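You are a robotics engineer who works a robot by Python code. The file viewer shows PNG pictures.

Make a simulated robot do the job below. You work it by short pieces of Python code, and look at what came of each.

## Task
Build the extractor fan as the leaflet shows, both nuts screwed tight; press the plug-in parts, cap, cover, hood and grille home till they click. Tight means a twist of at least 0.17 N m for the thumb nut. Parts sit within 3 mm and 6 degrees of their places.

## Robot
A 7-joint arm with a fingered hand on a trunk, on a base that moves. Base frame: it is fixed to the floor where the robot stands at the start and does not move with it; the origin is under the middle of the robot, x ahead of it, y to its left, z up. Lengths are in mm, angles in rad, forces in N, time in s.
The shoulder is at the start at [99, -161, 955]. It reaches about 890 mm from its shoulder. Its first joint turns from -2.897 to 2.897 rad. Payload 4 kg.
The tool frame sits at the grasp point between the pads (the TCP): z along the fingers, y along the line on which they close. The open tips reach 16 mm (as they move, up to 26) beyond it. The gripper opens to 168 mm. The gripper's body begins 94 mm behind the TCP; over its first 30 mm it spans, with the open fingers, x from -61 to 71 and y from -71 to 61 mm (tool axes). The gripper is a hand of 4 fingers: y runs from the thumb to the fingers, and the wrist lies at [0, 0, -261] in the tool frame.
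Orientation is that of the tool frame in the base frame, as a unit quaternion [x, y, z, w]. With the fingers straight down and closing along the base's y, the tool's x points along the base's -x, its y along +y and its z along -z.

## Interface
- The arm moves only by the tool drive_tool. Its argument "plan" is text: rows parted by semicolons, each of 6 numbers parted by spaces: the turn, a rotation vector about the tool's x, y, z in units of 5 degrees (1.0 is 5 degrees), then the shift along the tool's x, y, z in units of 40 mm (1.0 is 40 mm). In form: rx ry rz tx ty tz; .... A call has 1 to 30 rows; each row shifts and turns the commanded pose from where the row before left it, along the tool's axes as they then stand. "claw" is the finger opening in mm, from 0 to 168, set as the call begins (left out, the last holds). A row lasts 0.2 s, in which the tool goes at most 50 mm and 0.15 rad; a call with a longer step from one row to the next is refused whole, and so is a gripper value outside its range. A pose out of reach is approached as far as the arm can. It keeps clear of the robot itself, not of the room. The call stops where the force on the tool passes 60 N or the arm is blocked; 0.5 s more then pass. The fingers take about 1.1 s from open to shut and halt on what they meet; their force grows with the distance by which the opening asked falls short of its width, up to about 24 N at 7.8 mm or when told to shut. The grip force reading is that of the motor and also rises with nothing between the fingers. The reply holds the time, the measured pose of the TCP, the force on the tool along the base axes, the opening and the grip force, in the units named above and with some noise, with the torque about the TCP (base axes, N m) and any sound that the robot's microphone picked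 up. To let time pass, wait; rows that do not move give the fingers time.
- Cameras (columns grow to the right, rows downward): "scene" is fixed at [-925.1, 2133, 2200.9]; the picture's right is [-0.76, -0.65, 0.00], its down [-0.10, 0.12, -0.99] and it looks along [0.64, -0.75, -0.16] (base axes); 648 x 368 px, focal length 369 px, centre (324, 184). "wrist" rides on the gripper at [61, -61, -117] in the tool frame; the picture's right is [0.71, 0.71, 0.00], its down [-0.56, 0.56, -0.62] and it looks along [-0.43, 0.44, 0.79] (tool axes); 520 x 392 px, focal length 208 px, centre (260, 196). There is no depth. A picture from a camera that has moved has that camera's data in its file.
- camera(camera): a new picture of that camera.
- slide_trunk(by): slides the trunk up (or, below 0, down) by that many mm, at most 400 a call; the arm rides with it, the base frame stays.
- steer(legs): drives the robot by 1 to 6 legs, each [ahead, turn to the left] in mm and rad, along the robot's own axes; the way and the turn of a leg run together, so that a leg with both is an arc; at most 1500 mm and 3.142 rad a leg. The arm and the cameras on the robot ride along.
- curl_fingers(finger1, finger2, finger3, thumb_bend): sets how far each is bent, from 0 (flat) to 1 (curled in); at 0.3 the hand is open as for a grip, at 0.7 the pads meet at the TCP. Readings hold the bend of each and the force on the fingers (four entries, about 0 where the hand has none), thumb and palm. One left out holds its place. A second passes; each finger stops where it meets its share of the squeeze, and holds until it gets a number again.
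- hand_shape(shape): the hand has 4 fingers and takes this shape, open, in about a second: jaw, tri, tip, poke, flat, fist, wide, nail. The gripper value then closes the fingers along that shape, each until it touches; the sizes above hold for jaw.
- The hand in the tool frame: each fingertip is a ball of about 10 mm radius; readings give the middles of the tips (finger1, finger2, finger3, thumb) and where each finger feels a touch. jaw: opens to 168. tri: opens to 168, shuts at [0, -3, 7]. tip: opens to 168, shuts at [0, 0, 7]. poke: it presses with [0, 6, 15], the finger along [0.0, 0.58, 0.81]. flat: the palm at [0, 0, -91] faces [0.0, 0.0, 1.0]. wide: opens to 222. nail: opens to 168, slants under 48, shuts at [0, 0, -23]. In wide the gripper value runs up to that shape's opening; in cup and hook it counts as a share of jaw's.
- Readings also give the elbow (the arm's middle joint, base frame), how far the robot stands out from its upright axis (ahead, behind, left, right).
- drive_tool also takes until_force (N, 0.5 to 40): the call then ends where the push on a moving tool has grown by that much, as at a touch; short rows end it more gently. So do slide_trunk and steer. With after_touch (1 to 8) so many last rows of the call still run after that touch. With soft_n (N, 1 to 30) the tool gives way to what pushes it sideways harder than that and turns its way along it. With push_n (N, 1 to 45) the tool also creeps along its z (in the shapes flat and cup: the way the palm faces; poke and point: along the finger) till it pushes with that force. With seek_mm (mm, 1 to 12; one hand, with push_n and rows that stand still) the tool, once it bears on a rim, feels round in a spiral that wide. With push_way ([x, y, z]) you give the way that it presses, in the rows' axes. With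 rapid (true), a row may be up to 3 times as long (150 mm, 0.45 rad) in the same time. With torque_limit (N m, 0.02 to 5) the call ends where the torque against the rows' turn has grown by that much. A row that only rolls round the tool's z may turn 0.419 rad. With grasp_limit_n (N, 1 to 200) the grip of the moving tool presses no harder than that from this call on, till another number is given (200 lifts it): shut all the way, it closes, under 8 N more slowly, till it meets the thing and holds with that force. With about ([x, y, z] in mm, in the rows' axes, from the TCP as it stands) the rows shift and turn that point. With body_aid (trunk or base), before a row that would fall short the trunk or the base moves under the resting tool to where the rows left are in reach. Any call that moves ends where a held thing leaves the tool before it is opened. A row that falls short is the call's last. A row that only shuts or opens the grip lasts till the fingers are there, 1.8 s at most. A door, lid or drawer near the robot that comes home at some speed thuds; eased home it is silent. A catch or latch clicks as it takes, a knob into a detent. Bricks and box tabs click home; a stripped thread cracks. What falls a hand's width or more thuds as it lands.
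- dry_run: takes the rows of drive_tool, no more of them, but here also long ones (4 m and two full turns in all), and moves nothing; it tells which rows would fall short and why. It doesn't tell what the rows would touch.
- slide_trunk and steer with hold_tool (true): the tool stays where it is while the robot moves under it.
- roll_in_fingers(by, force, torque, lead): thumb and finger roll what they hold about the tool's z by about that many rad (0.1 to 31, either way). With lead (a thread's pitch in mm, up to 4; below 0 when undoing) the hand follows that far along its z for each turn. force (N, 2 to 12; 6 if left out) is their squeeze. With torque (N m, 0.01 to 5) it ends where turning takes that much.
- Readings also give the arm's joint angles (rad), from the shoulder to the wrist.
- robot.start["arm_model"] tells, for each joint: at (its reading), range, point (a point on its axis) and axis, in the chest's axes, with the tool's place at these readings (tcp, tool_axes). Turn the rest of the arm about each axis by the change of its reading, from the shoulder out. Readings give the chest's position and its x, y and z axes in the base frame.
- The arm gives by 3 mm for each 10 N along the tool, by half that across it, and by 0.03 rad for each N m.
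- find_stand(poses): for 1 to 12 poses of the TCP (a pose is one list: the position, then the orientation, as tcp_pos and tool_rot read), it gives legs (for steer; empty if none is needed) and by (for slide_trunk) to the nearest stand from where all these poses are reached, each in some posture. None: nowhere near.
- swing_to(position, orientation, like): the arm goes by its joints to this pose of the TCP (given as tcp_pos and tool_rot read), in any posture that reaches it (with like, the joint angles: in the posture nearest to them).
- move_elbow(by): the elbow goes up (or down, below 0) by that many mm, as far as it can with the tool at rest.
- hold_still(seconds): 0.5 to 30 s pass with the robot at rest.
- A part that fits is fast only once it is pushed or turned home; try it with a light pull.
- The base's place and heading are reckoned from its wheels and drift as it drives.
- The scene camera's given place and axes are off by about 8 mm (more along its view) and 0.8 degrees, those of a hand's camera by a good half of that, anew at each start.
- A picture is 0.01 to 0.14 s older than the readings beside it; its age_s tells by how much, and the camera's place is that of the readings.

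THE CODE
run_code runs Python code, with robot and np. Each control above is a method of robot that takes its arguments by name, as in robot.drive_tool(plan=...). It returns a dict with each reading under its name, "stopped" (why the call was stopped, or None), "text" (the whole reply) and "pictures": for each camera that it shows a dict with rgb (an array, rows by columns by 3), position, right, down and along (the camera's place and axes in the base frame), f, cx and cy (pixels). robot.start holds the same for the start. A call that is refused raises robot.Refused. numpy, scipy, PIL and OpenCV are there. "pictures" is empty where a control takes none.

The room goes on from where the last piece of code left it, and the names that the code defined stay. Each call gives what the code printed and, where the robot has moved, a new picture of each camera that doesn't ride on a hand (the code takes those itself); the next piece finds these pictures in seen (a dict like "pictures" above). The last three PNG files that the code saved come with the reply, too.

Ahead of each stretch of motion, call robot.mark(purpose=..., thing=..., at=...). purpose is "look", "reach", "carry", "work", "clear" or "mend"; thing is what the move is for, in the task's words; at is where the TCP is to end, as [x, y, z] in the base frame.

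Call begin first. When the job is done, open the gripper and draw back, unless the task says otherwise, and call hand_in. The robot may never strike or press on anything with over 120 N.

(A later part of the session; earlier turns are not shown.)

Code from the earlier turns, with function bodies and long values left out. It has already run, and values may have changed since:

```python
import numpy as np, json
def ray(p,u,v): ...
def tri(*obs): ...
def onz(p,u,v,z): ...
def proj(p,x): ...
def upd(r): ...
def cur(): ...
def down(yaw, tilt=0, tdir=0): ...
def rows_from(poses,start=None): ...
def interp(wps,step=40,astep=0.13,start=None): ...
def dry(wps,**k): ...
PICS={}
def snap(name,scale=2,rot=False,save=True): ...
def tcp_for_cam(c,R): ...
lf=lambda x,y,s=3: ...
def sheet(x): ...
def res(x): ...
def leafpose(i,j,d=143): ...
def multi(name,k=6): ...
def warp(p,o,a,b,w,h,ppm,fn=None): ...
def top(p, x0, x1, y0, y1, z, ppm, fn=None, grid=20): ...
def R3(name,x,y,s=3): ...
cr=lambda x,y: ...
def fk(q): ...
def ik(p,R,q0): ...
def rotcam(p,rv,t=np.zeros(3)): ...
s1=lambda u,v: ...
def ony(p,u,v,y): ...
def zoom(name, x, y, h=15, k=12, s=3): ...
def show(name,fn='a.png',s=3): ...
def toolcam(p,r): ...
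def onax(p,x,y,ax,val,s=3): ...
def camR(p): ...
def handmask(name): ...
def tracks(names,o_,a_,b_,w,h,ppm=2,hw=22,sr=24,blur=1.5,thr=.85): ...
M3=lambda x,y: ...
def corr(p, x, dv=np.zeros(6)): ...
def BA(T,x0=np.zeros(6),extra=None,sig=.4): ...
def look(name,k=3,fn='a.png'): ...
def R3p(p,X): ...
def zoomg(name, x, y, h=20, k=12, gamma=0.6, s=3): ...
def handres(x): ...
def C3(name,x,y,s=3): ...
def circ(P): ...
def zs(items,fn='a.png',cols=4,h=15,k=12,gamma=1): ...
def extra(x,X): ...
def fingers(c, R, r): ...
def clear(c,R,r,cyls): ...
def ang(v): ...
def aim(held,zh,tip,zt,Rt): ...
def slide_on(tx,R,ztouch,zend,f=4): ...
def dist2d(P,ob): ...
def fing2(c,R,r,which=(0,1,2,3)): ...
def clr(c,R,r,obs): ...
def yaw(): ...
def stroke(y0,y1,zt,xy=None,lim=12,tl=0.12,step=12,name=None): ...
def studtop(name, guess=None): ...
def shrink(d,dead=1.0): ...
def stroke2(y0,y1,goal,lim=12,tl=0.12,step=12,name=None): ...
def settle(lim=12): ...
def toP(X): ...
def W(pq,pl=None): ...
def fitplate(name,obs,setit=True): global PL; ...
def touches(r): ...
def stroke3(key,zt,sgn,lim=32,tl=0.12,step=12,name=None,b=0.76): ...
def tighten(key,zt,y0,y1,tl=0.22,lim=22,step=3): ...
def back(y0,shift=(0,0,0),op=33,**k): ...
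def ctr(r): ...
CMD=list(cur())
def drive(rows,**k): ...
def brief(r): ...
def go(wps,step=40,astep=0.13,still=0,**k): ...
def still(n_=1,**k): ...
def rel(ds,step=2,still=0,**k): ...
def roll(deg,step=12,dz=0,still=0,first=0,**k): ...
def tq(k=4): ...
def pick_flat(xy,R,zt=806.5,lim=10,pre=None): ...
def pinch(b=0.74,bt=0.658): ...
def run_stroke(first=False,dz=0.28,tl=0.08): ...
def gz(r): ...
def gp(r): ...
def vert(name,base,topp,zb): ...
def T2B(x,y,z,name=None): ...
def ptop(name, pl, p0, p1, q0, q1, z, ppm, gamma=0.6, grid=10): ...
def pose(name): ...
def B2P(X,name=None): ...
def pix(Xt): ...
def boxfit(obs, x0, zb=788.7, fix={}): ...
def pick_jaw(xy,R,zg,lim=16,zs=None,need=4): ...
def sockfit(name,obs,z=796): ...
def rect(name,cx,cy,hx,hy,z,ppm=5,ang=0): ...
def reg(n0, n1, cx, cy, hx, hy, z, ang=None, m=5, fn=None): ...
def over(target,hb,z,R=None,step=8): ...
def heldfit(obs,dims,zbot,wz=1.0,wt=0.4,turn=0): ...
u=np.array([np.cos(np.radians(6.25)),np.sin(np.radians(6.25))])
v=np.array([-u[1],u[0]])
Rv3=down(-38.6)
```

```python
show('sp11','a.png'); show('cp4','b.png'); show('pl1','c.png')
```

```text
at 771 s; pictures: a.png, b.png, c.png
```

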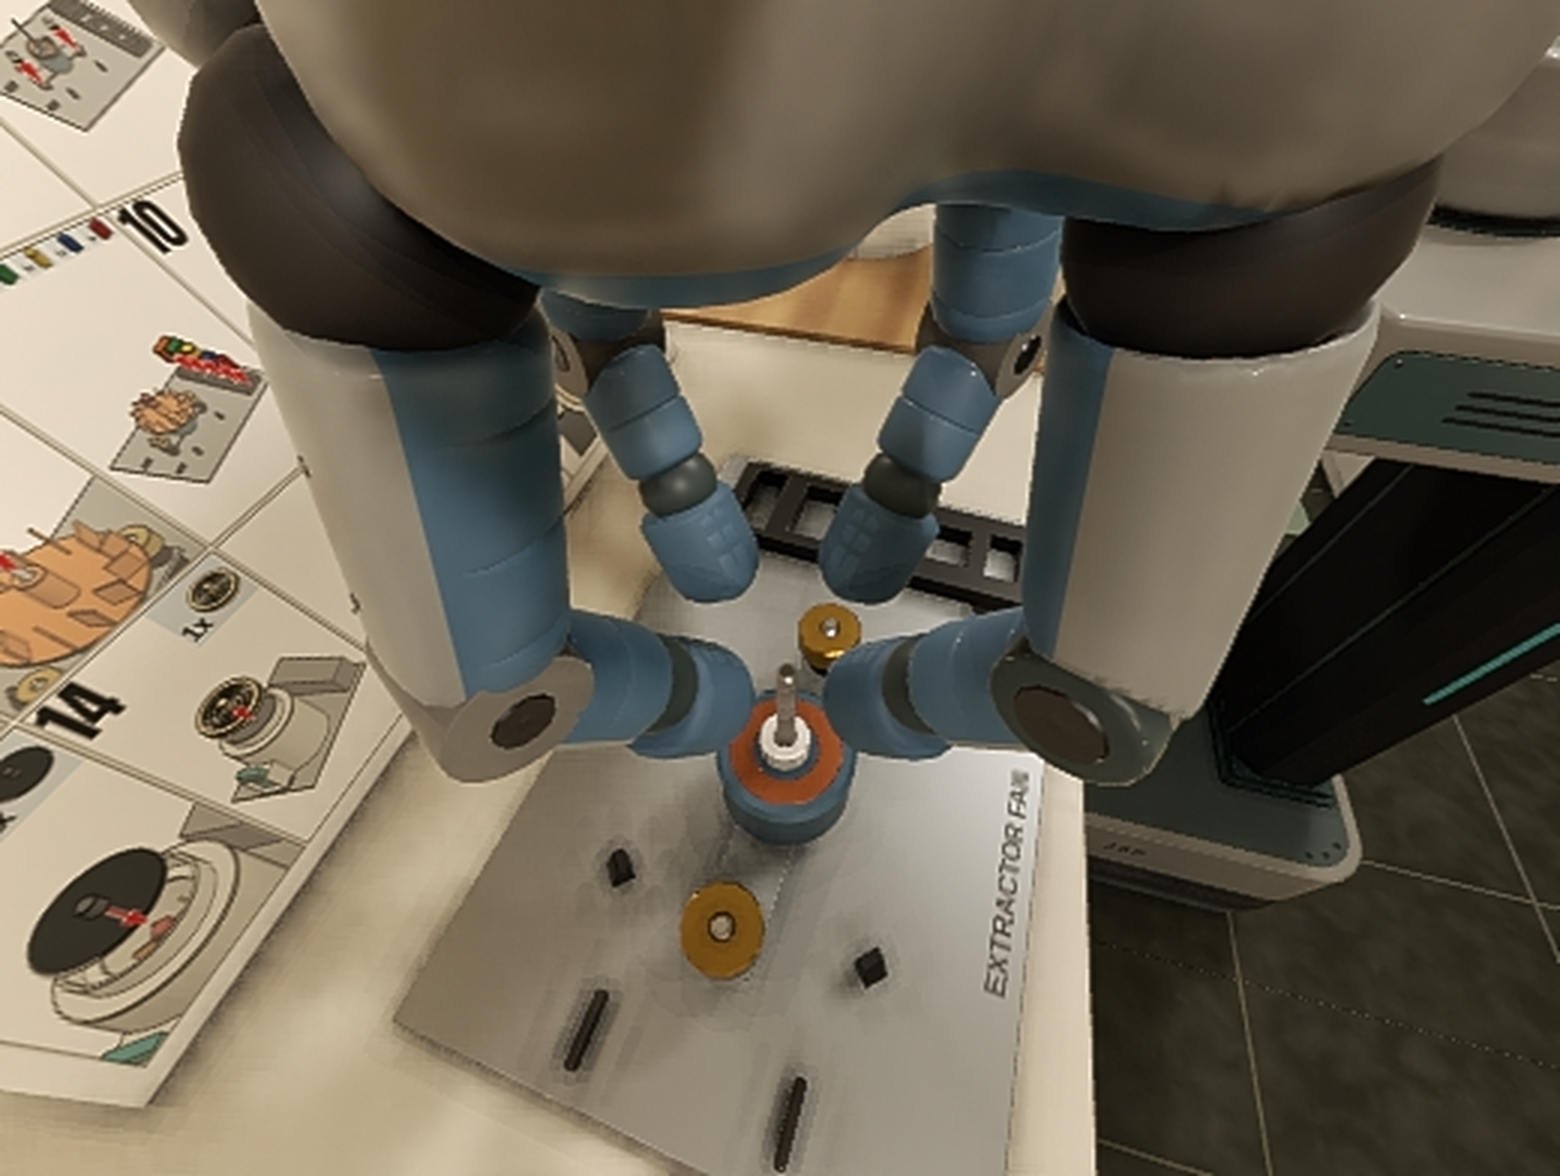

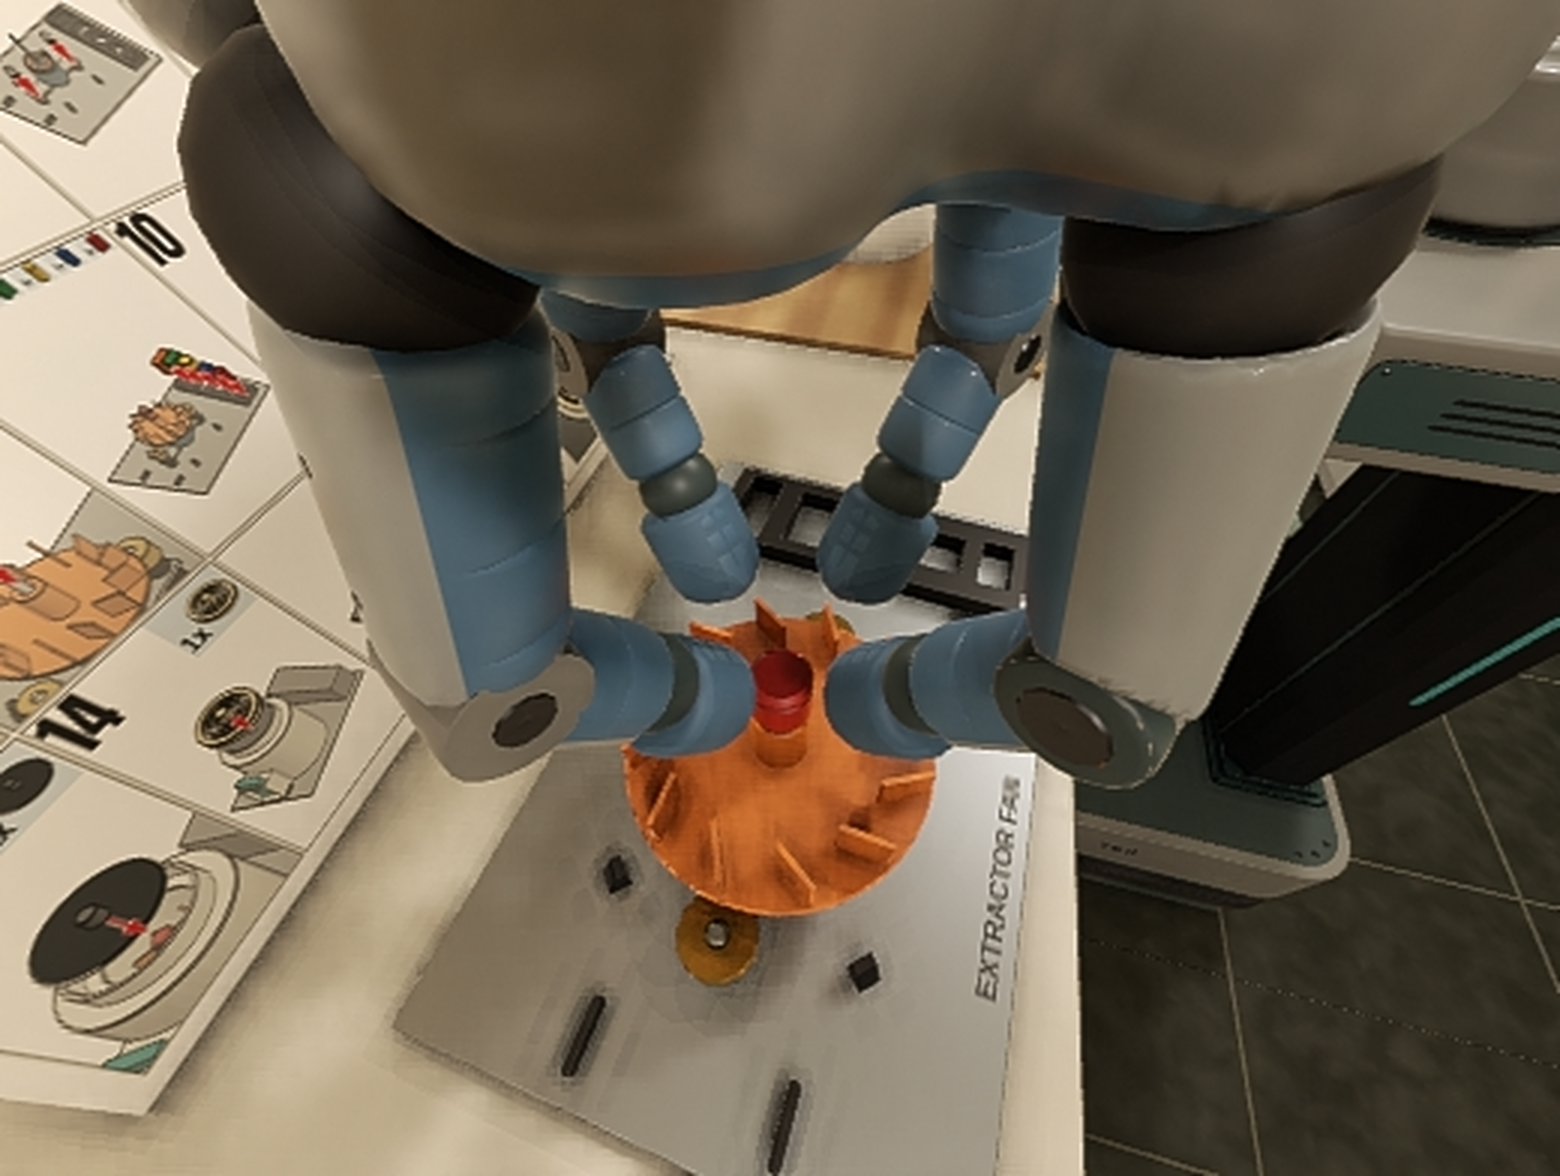

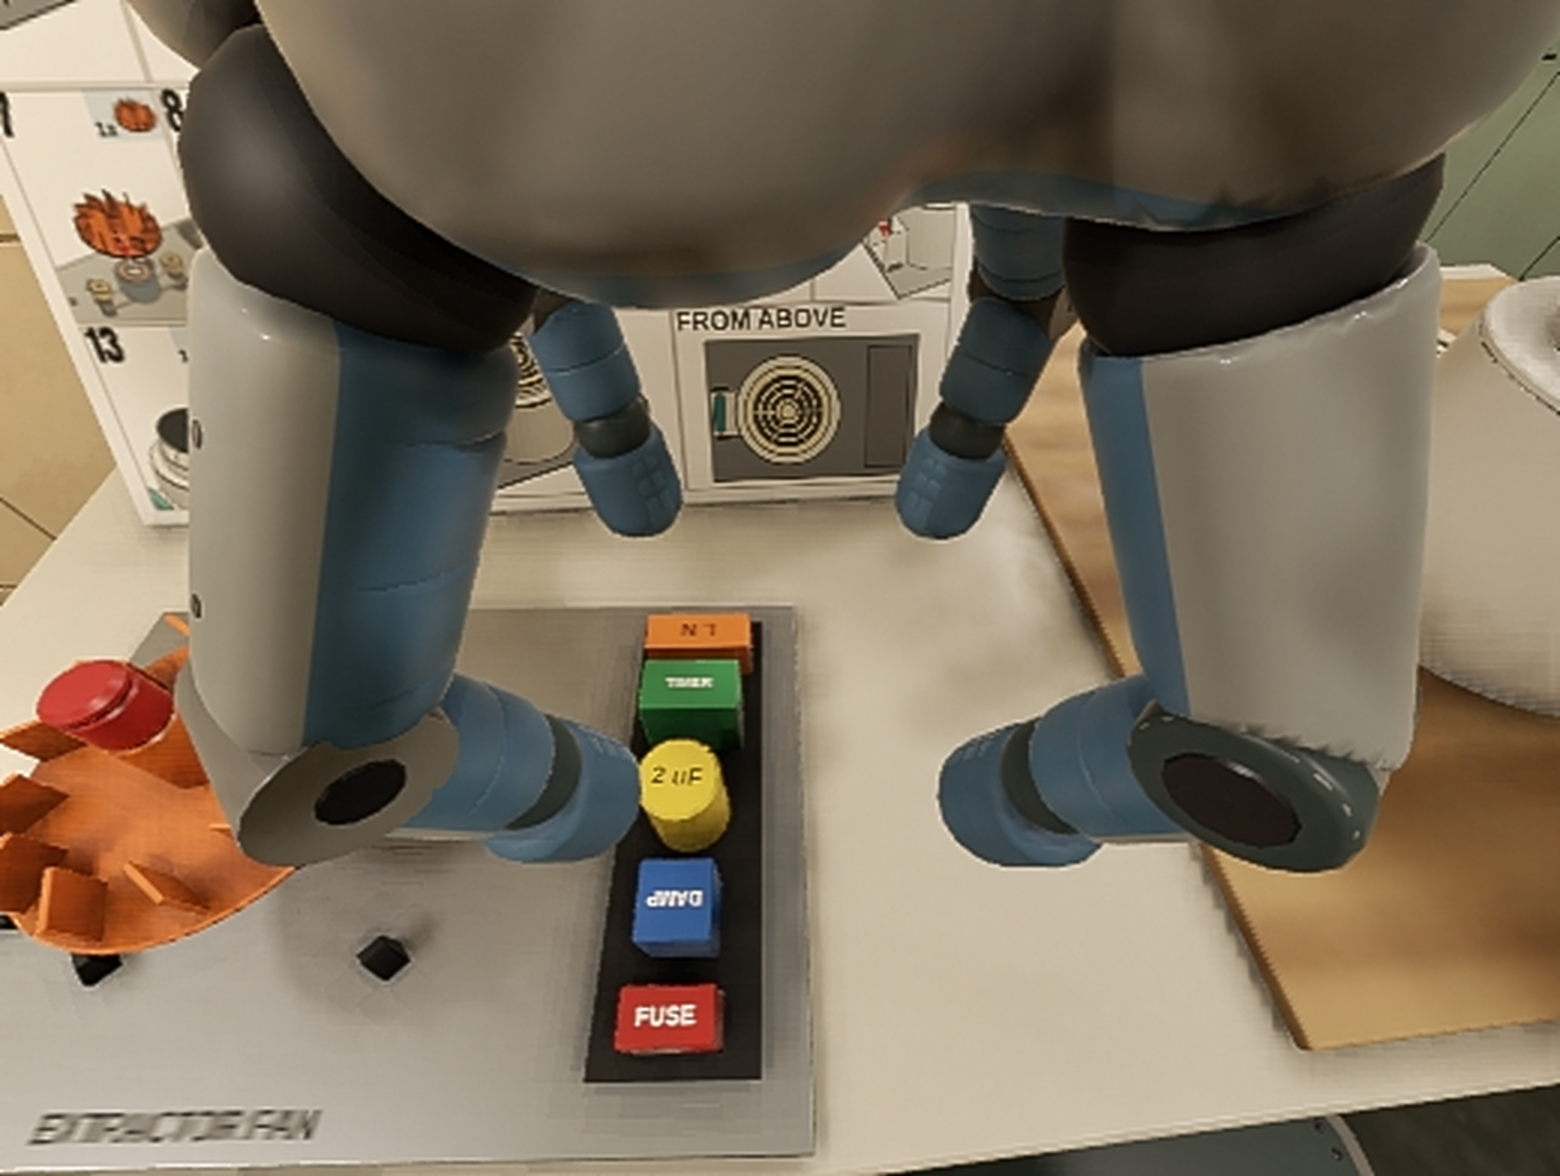

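```python
show('leaf3','a.png'); show('leaf4','b.png'); show('plate1','c.png')
```

```text
at 771 s; pictures: a.png, b.png, c.png
```

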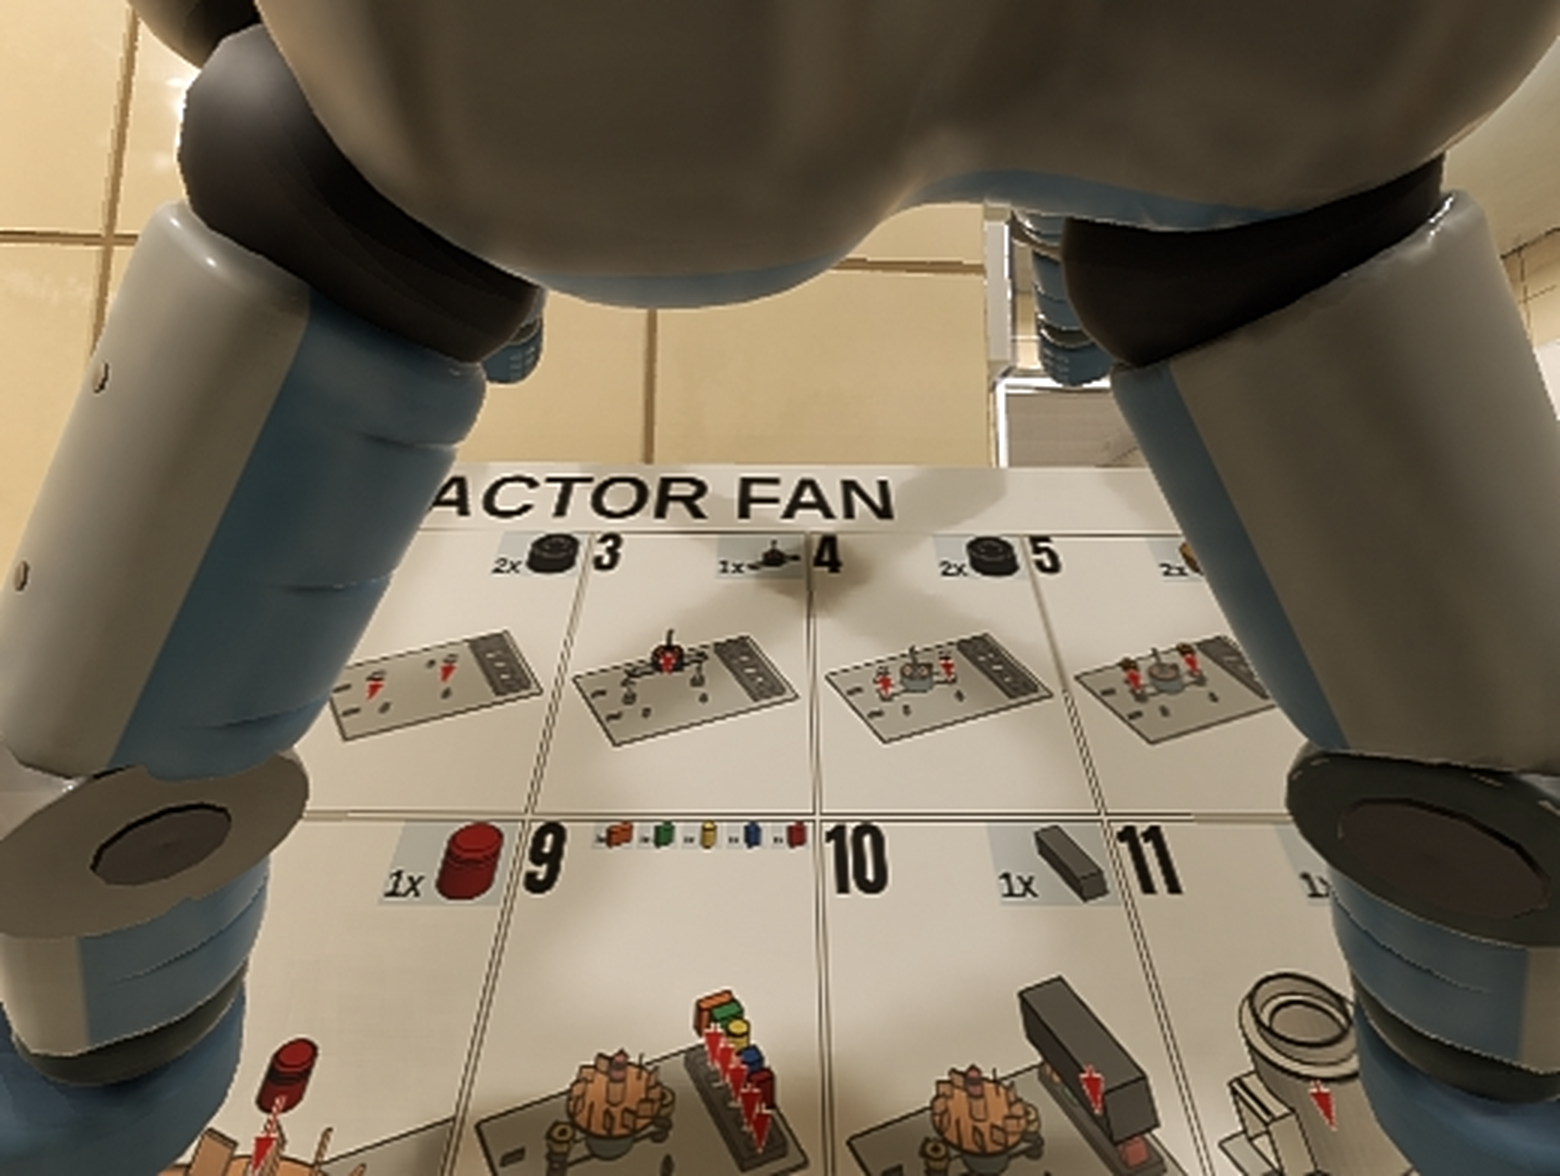

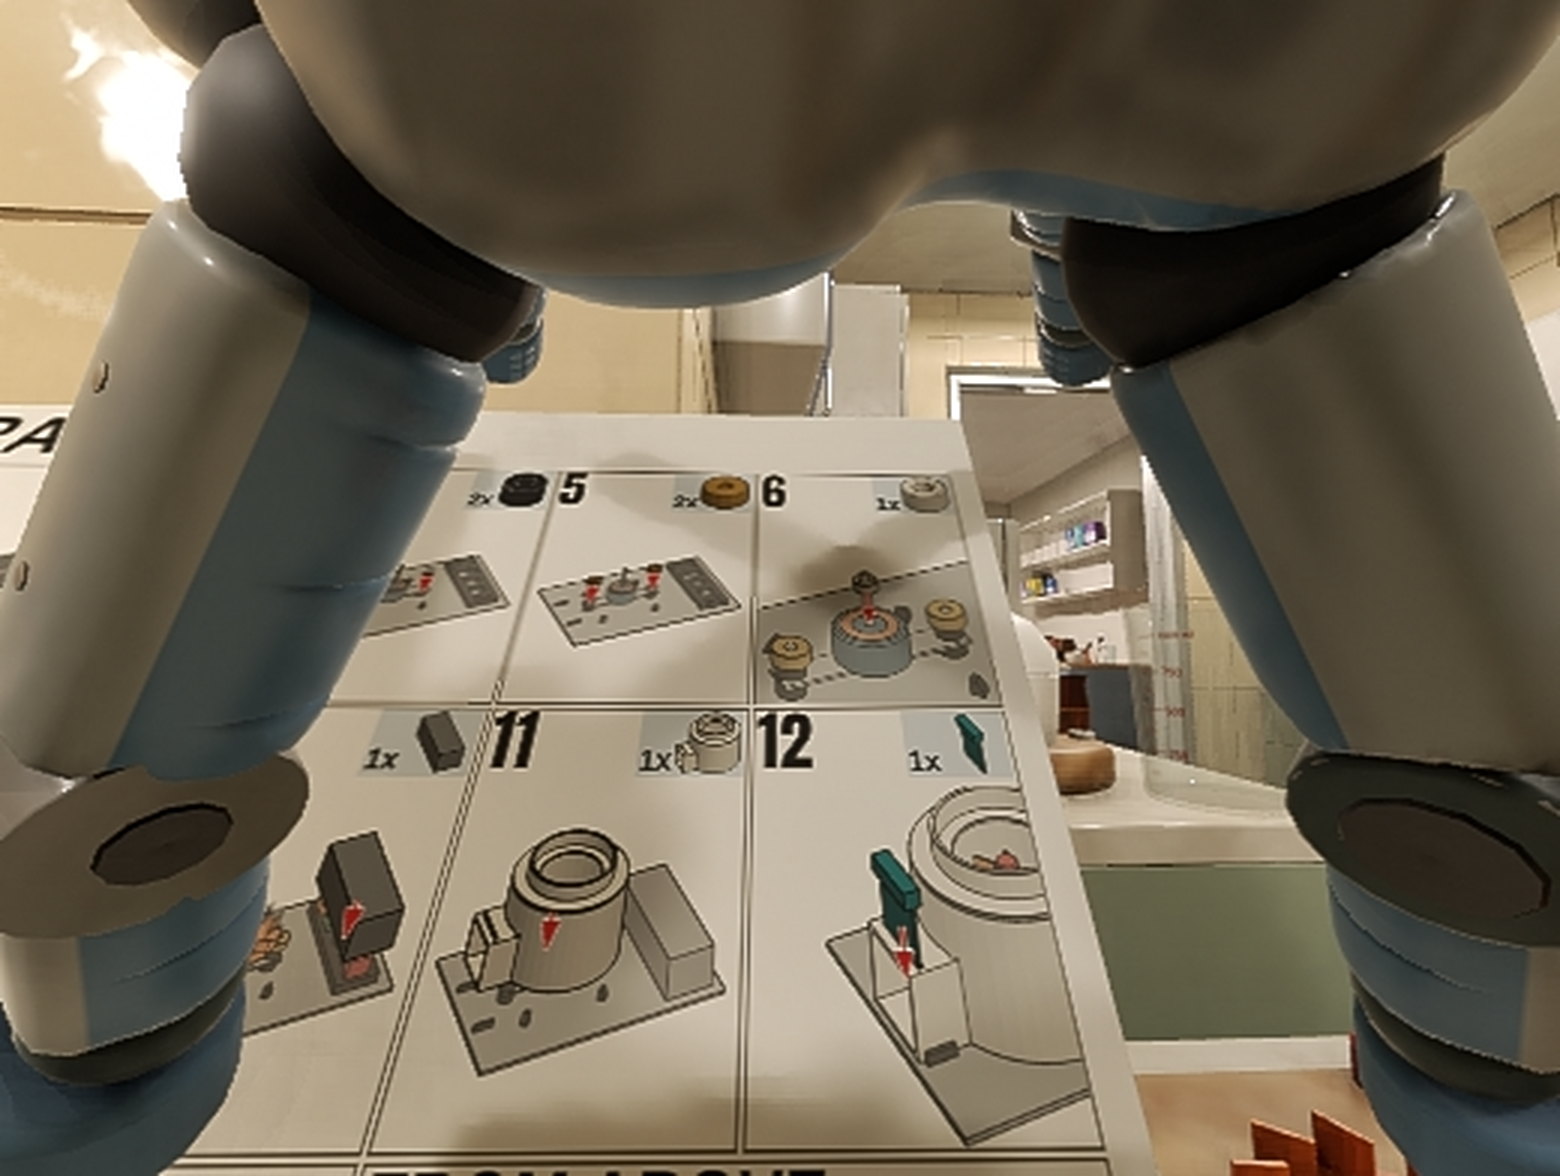

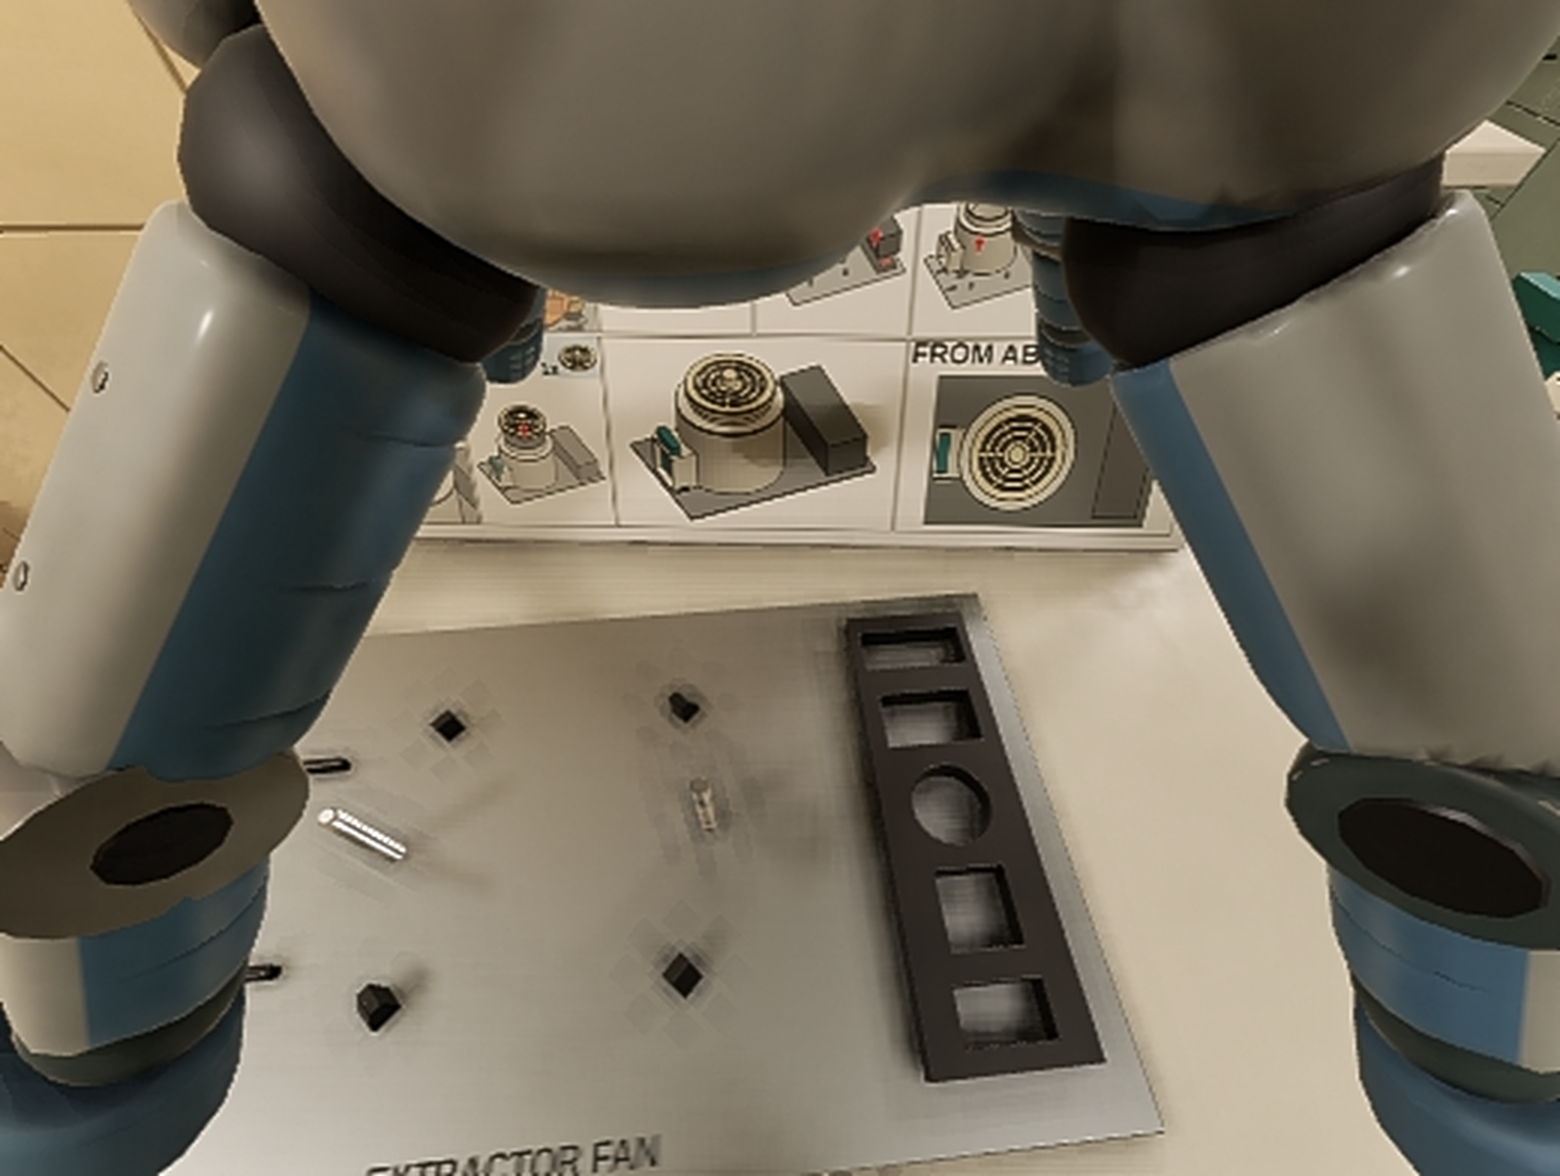

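```python
zs([('sp11',621,868),('sp11',872,968),('sp11',600,997),('sp11',574,1062),('sp11',797,1085),('sp11',781,1160),('pl1',384,957),('cv4',405,876),('cv4',42,873),('cv4',510,583),('plate1',378,1005),('plate1',683,975)],fn='a.png',cols=4,h=15,k=12,gamma=0.6)
```

```text
at 771 s; pictures: a.png
```

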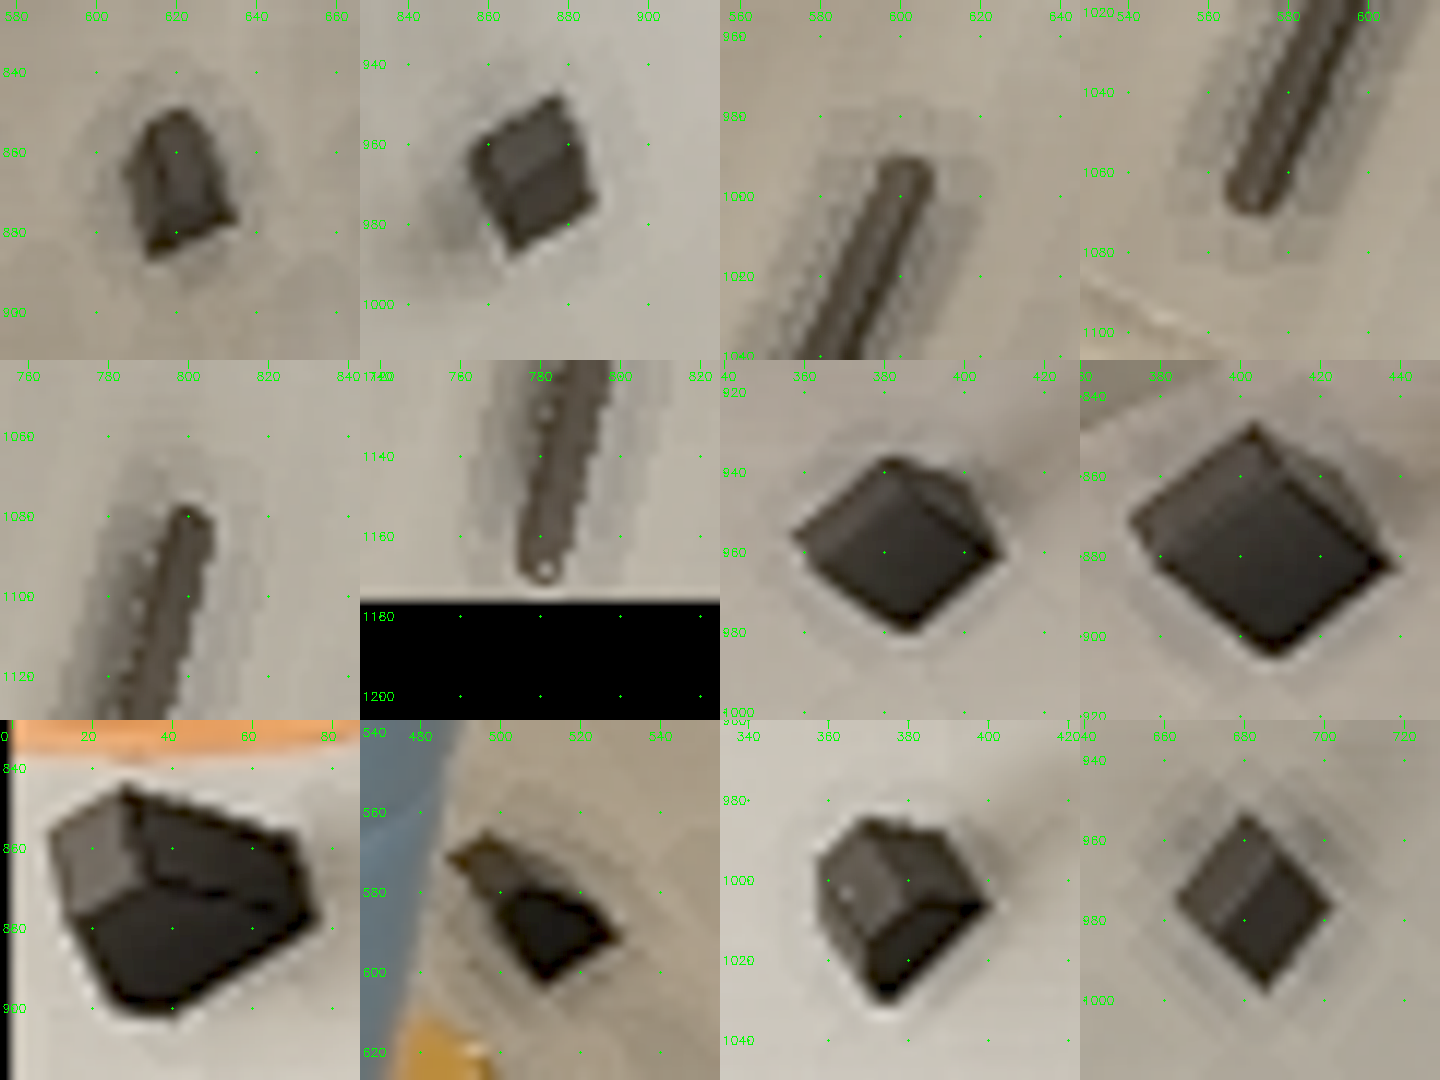

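```python
ax=np.array([425.3,180.5])
def pq(P): 
    d=np.array(P[:2])-ax; return np.round([d@u,d@v,np.hypot(*d)],1)
for nm,pts,z in [('cv4',[(409,906),(439,882),(378,881),(425,857)],785.5),('cv4',[(372,871),(403,847)],795.5),('cv4',[(30,902),(77,877),(71,857)],785.5),('cv4',[(511,603),(530,591)],785.5),('pl1',[(386,980),(410,961)],785.5),
   ('sp11',[(613,887),(635,877),(607,866)],785.5),('sp11',[(867,988),(888,975),(878,948)],785.5),
   ('sp11',[(602,992),(571,1069),(800,1079),(780,1170)],789),('sp11',[(609,995),(577,1070),(795,1079),(774,1165)],785.5)]:
    print(nm,z,[ (np.round(T2B(x,y,z,nm)[:2],1).tolist(),pq(T2B(x,y,z,nm)).tolist()) for x,y in pts])
```

```text
cv4 785.5 [([379.9, 131.3], [-50.5, -44.0, 66.9]), ([386.1, 126.3], [-44.9, -49.6, 66.9]), ([384.5, 141.9], [-44.7, -33.9, 56.2]), ([391.5, 132.6], [-38.8, -43.9, 58.6])]
cv4 795.5 [([385.0, 138.3], [-44.7, -37.5, 58.3]), ([391.1, 133.5], [-39.1, -43.0, 58.1])]
cv4 785.5 [([370.0, 226.2], [-50.0, 51.5, 71.7]), ([376.7, 219.1], [-44.1, 43.7, 62.1]), ([380.9, 224.6], [-39.3, 48.6, 62.5])]
cv4 785.5 [([473.1, 141.0], [43.2, -44.4, 62.0]), ([478.8, 136.4], [48.4, -49.6, 69.3])]
pl1 785.5 [([379.9, 131.1], [-50.5, -44.1, 67.1]), ([385.7, 125.9], [-45.4, -49.9, 67.4])]
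sp11 785.5 [([467.5, 239.0], [48.3, 53.6, 72.1]), ([462.2, 232.8], [42.4, 48.0, 64.0]), ([473.5, 234.1], [53.8, 48.0, 72.1])]
sp11 785.5 [([374.7, 228.6], [-45.1, 53.3, 69.8]), ([369.6, 222.2], [-50.8, 47.5, 69.6]), ([375.3, 216.3], [-45.8, 41.0, 61.5])]
sp11 789 [([451.6, 266.7], [35.5, 82.9, 90.2]), ([448.6, 287.1], [34.8, 103.5, 109.2]), ([384.9, 259.5], [-31.6, 82.9, 88.7]), ([381.7, 280.2], [-32.5, 103.8, 108.8])]
sp11 785.5 [([450.0, 266.6], [33.9, 82.9, 89.6]), ([447.6, 287.0], [33.7, 103.4, 108.8]), ([386.2, 260.1], [-30.2, 83.4, 88.7]), ([383.5, 280.3], [-30.7, 103.7, 108.1])]
at 771 s; pictures: none, as the robot has not moved
```

```python
HC=np.array([426.5,182.2])
Rh=down(58.5)
wp=[((442.2,42.7,880),Rv3),((470,-40,950),down(-15)),((540,-200,968),down(30)),((585,-306,962),Rh),((585,-306,917),Rh),((585,-306,960),Rh),((520,-130,1040),down(-10)),((450,60,1050),down(-80)),((426.5,182.2,1040),down(-128.7)),((426.5,182.2,914),down(-128.7))]
print(dry(wp)['text'])
```

```text
21 every row is in reach
fingertips at the last pose, as now bent (base frame): [[458.0, 222.0, 909.0], [466.0, 150.0, 909.0], [394.0, 142.0, 908.0], [387.0, 213.0, 908.0]]
every row is in reach
fingertips at the last pose, as now bent (base frame): [[458.0, 222.0, 909.0], [466.0, 150.0, 909.0], [394.0, 142.0, 908.0], [387.0, 213.0, 908.0]]
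at 771 s; pictures: scene
```

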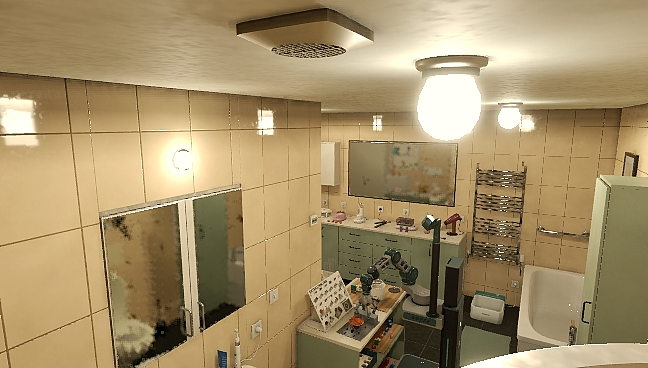

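```python
robot.mark(purpose='clear',thing='cover',at=[442.2,42.7,880])
r=still(2,claw=100)
CMD[0]=cur()[0]
r=go([((442.2,42.7,885),Rv3,25)],claw=104)
look('cv5',fn='b.png')
robot.mark(purpose='reach',thing='hood',at=[585,-306,962])
r=go([((470,-40,955),down(-15)),((540,-200,970),down(30)),((585,-306,965),Rh)],claw=138,still=1)
look('ho1')
```

```text
ok | 772.0 [442.4, 43.2, 831.2] [0.7, 0.2, -0.4] [-0.03, 0.0, 0.0] 100.2 0.0 | yaw -38.9 tilt 0.1 -0.0 | off [ 0.4  1.1 -0. ] | ff [0.0, 0.0, 0.1, 0.0, 0.0]
     mean force: [0.86, -0.8, -0.47]
ok | 773.0 [442.6, 42.9, 884.8] [0.4, -0.4, 0.0] [0.01, 0.01, -0.03] 103.4 0.1 | yaw -38.9 tilt 0.1 -0.0 | off [ 0.3  0.1 -0.1] | ff [0.1, 0.0, 0.1, 0.0, 0.1]
ok | 776.5 [584.7, -306.7, 967.1] [-0.9, -0.2, -0.4] [0.03, 0.02, 0.02] 137.2 0.1 | yaw 58.7 tilt 0.2 -0.1 | off [-0.2 -0.5  1.5] | ff [0.1, 0.0, 0.0, 0.0, 0.0]
at 777 s; pictures: scene, b.png, a.png
```

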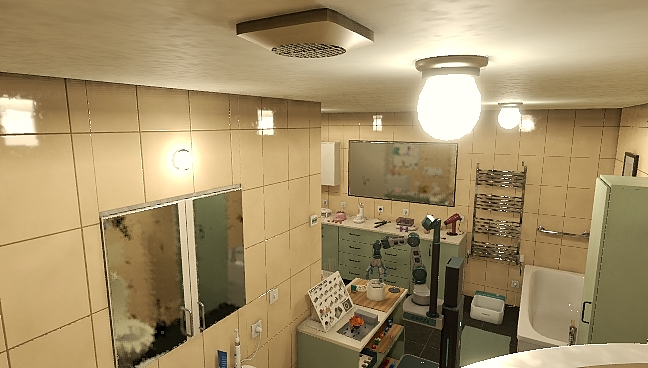

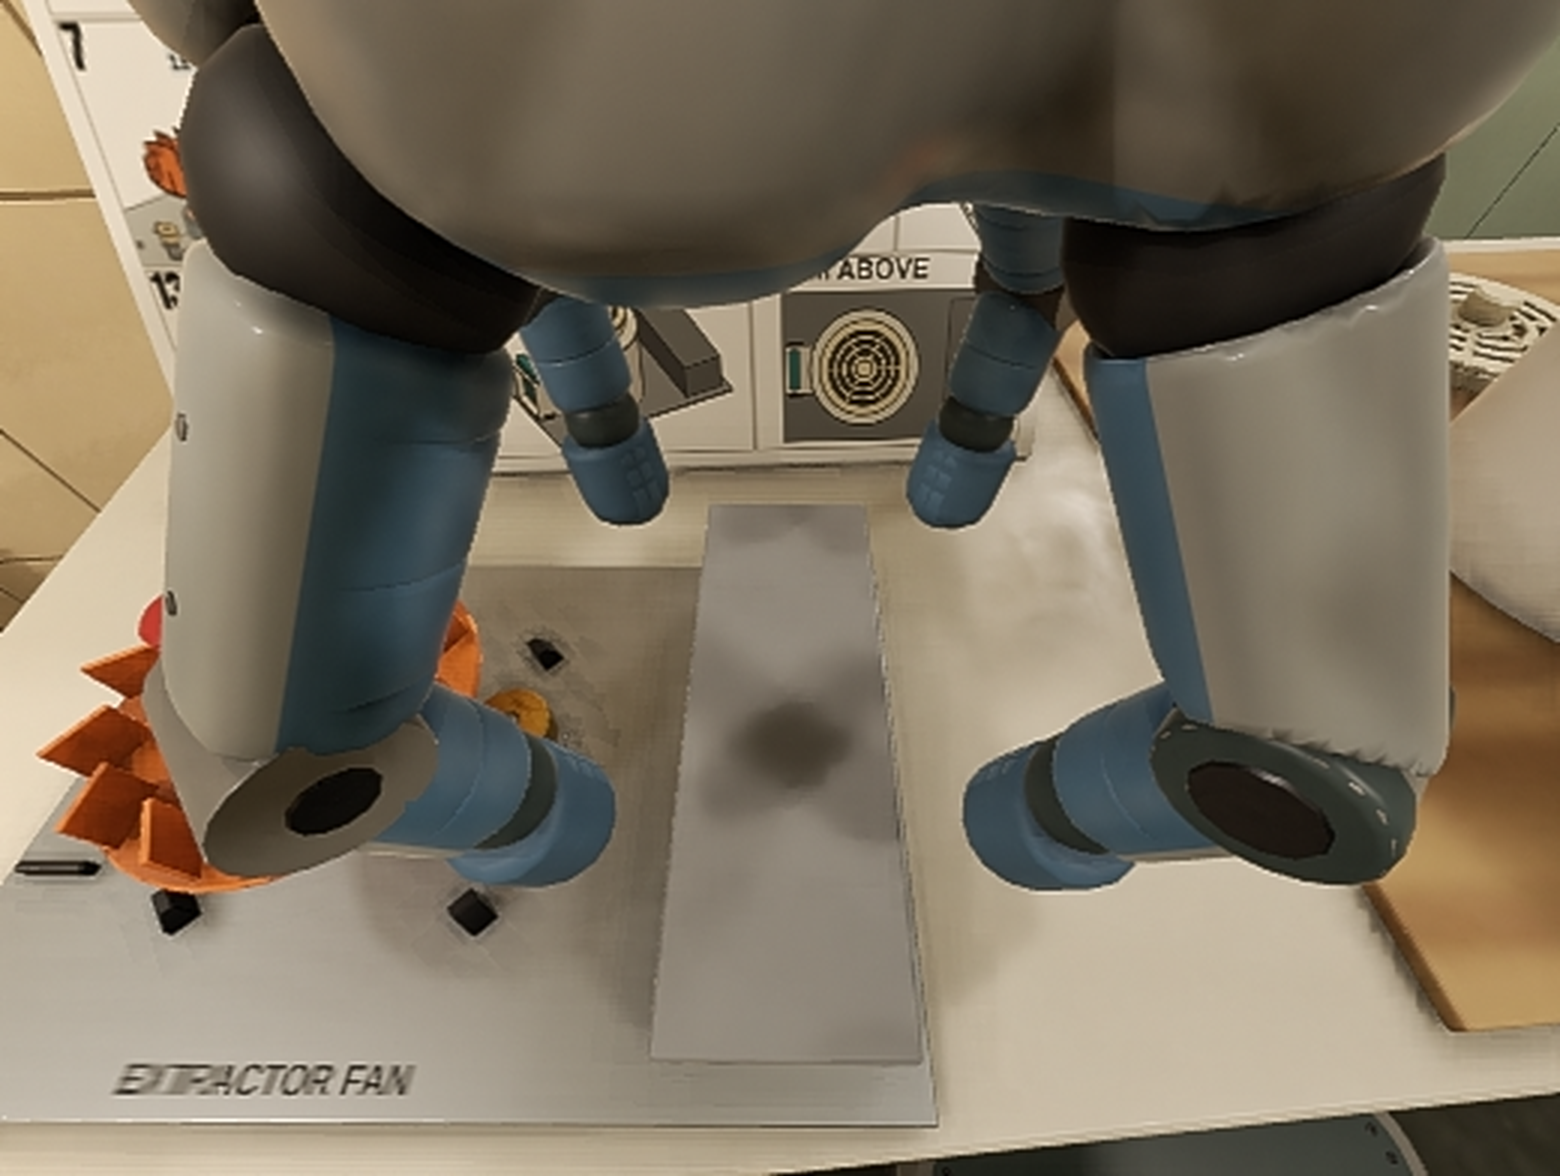

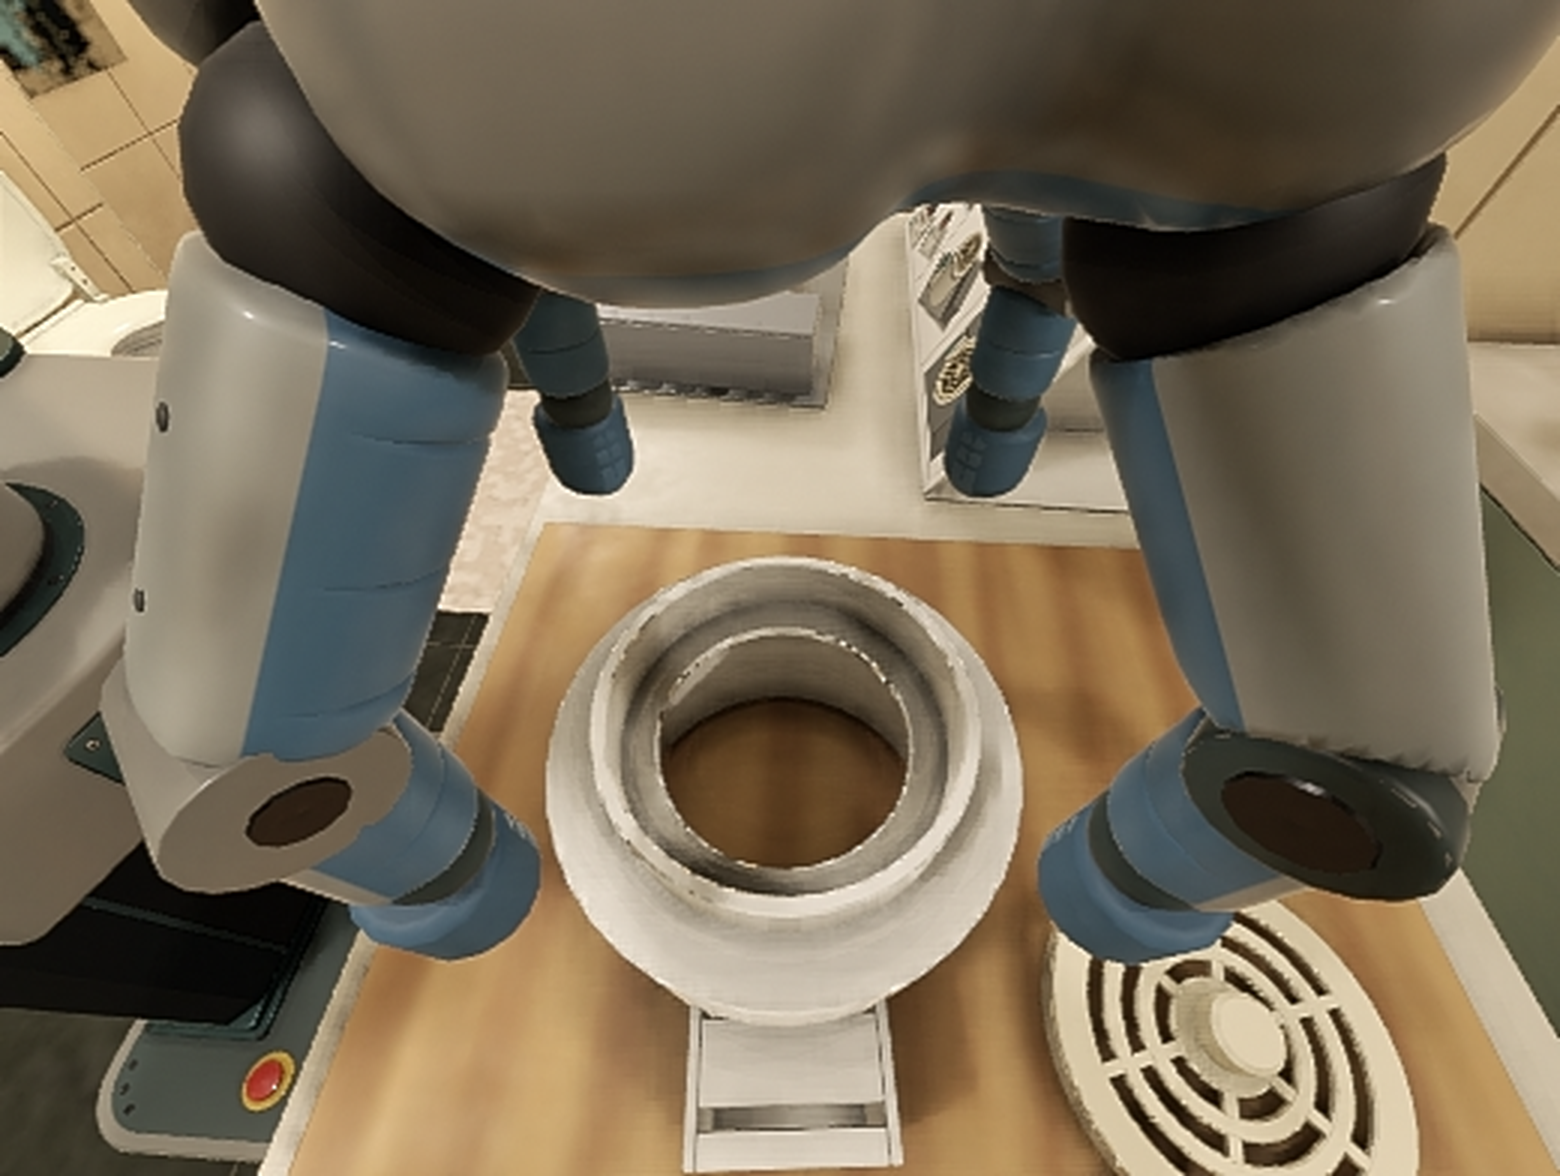

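```python
import cv2
from PIL import Image
def crop(name,x0,y0,x1,y1,k=3,fn='a.png',gamma=1,grid=20,marks=[]):
    im=PICS[name]['rgb']
    big=cv2.resize(im,None,fx=3*k,fy=3*k,interpolation=cv2.INTER_CUBIC)
    sub=big[y0*k:y1*k,x0*k:x1*k].copy()
    if gamma!=1: sub=(255*(sub/255.)**gamma).astype(np.uint8)
    for gx in range((x0//grid+1)*grid,x1,grid):
        for gy in range((y0//grid+1)*grid,y1,grid):
            cv2.circle(sub,((gx-x0)*k,(gy-y0)*k),1,(0,255,0),-1)
        if gx%(2*grid)==0: cv2.putText(sub,str(gx),((gx-x0)*k-14,14),cv2.FONT_HERSHEY_SIMPLEX,0.45,(0,200,0),1)
    for gy in range((y0//grid+1)*grid,y1,grid):
        if gy%(2*grid)==0: cv2.putText(sub,str(gy),(2,(gy-y0)*k+5),cv2.FONT_HERSHEY_SIMPLEX,0.45,(0,200,0),1)
    for (x,y) in marks:
        cv2.circle(sub,(int(round((x-x0)*k)),int(round((y-y0)*k))),2,(255,0,0),-1)
    Image.fromarray(sub).save(fn)
print(PICS['ho1']['rgb'].shape)
crop('ho1',530,540,1040,1040,3,'a.png',gamma=1.5)
crop('ho1',660,980,930,1176,5,'b.png',gamma=2)
```

```text
(392, 520, 3)
at 777 s; pictures: a.png, b.png
```

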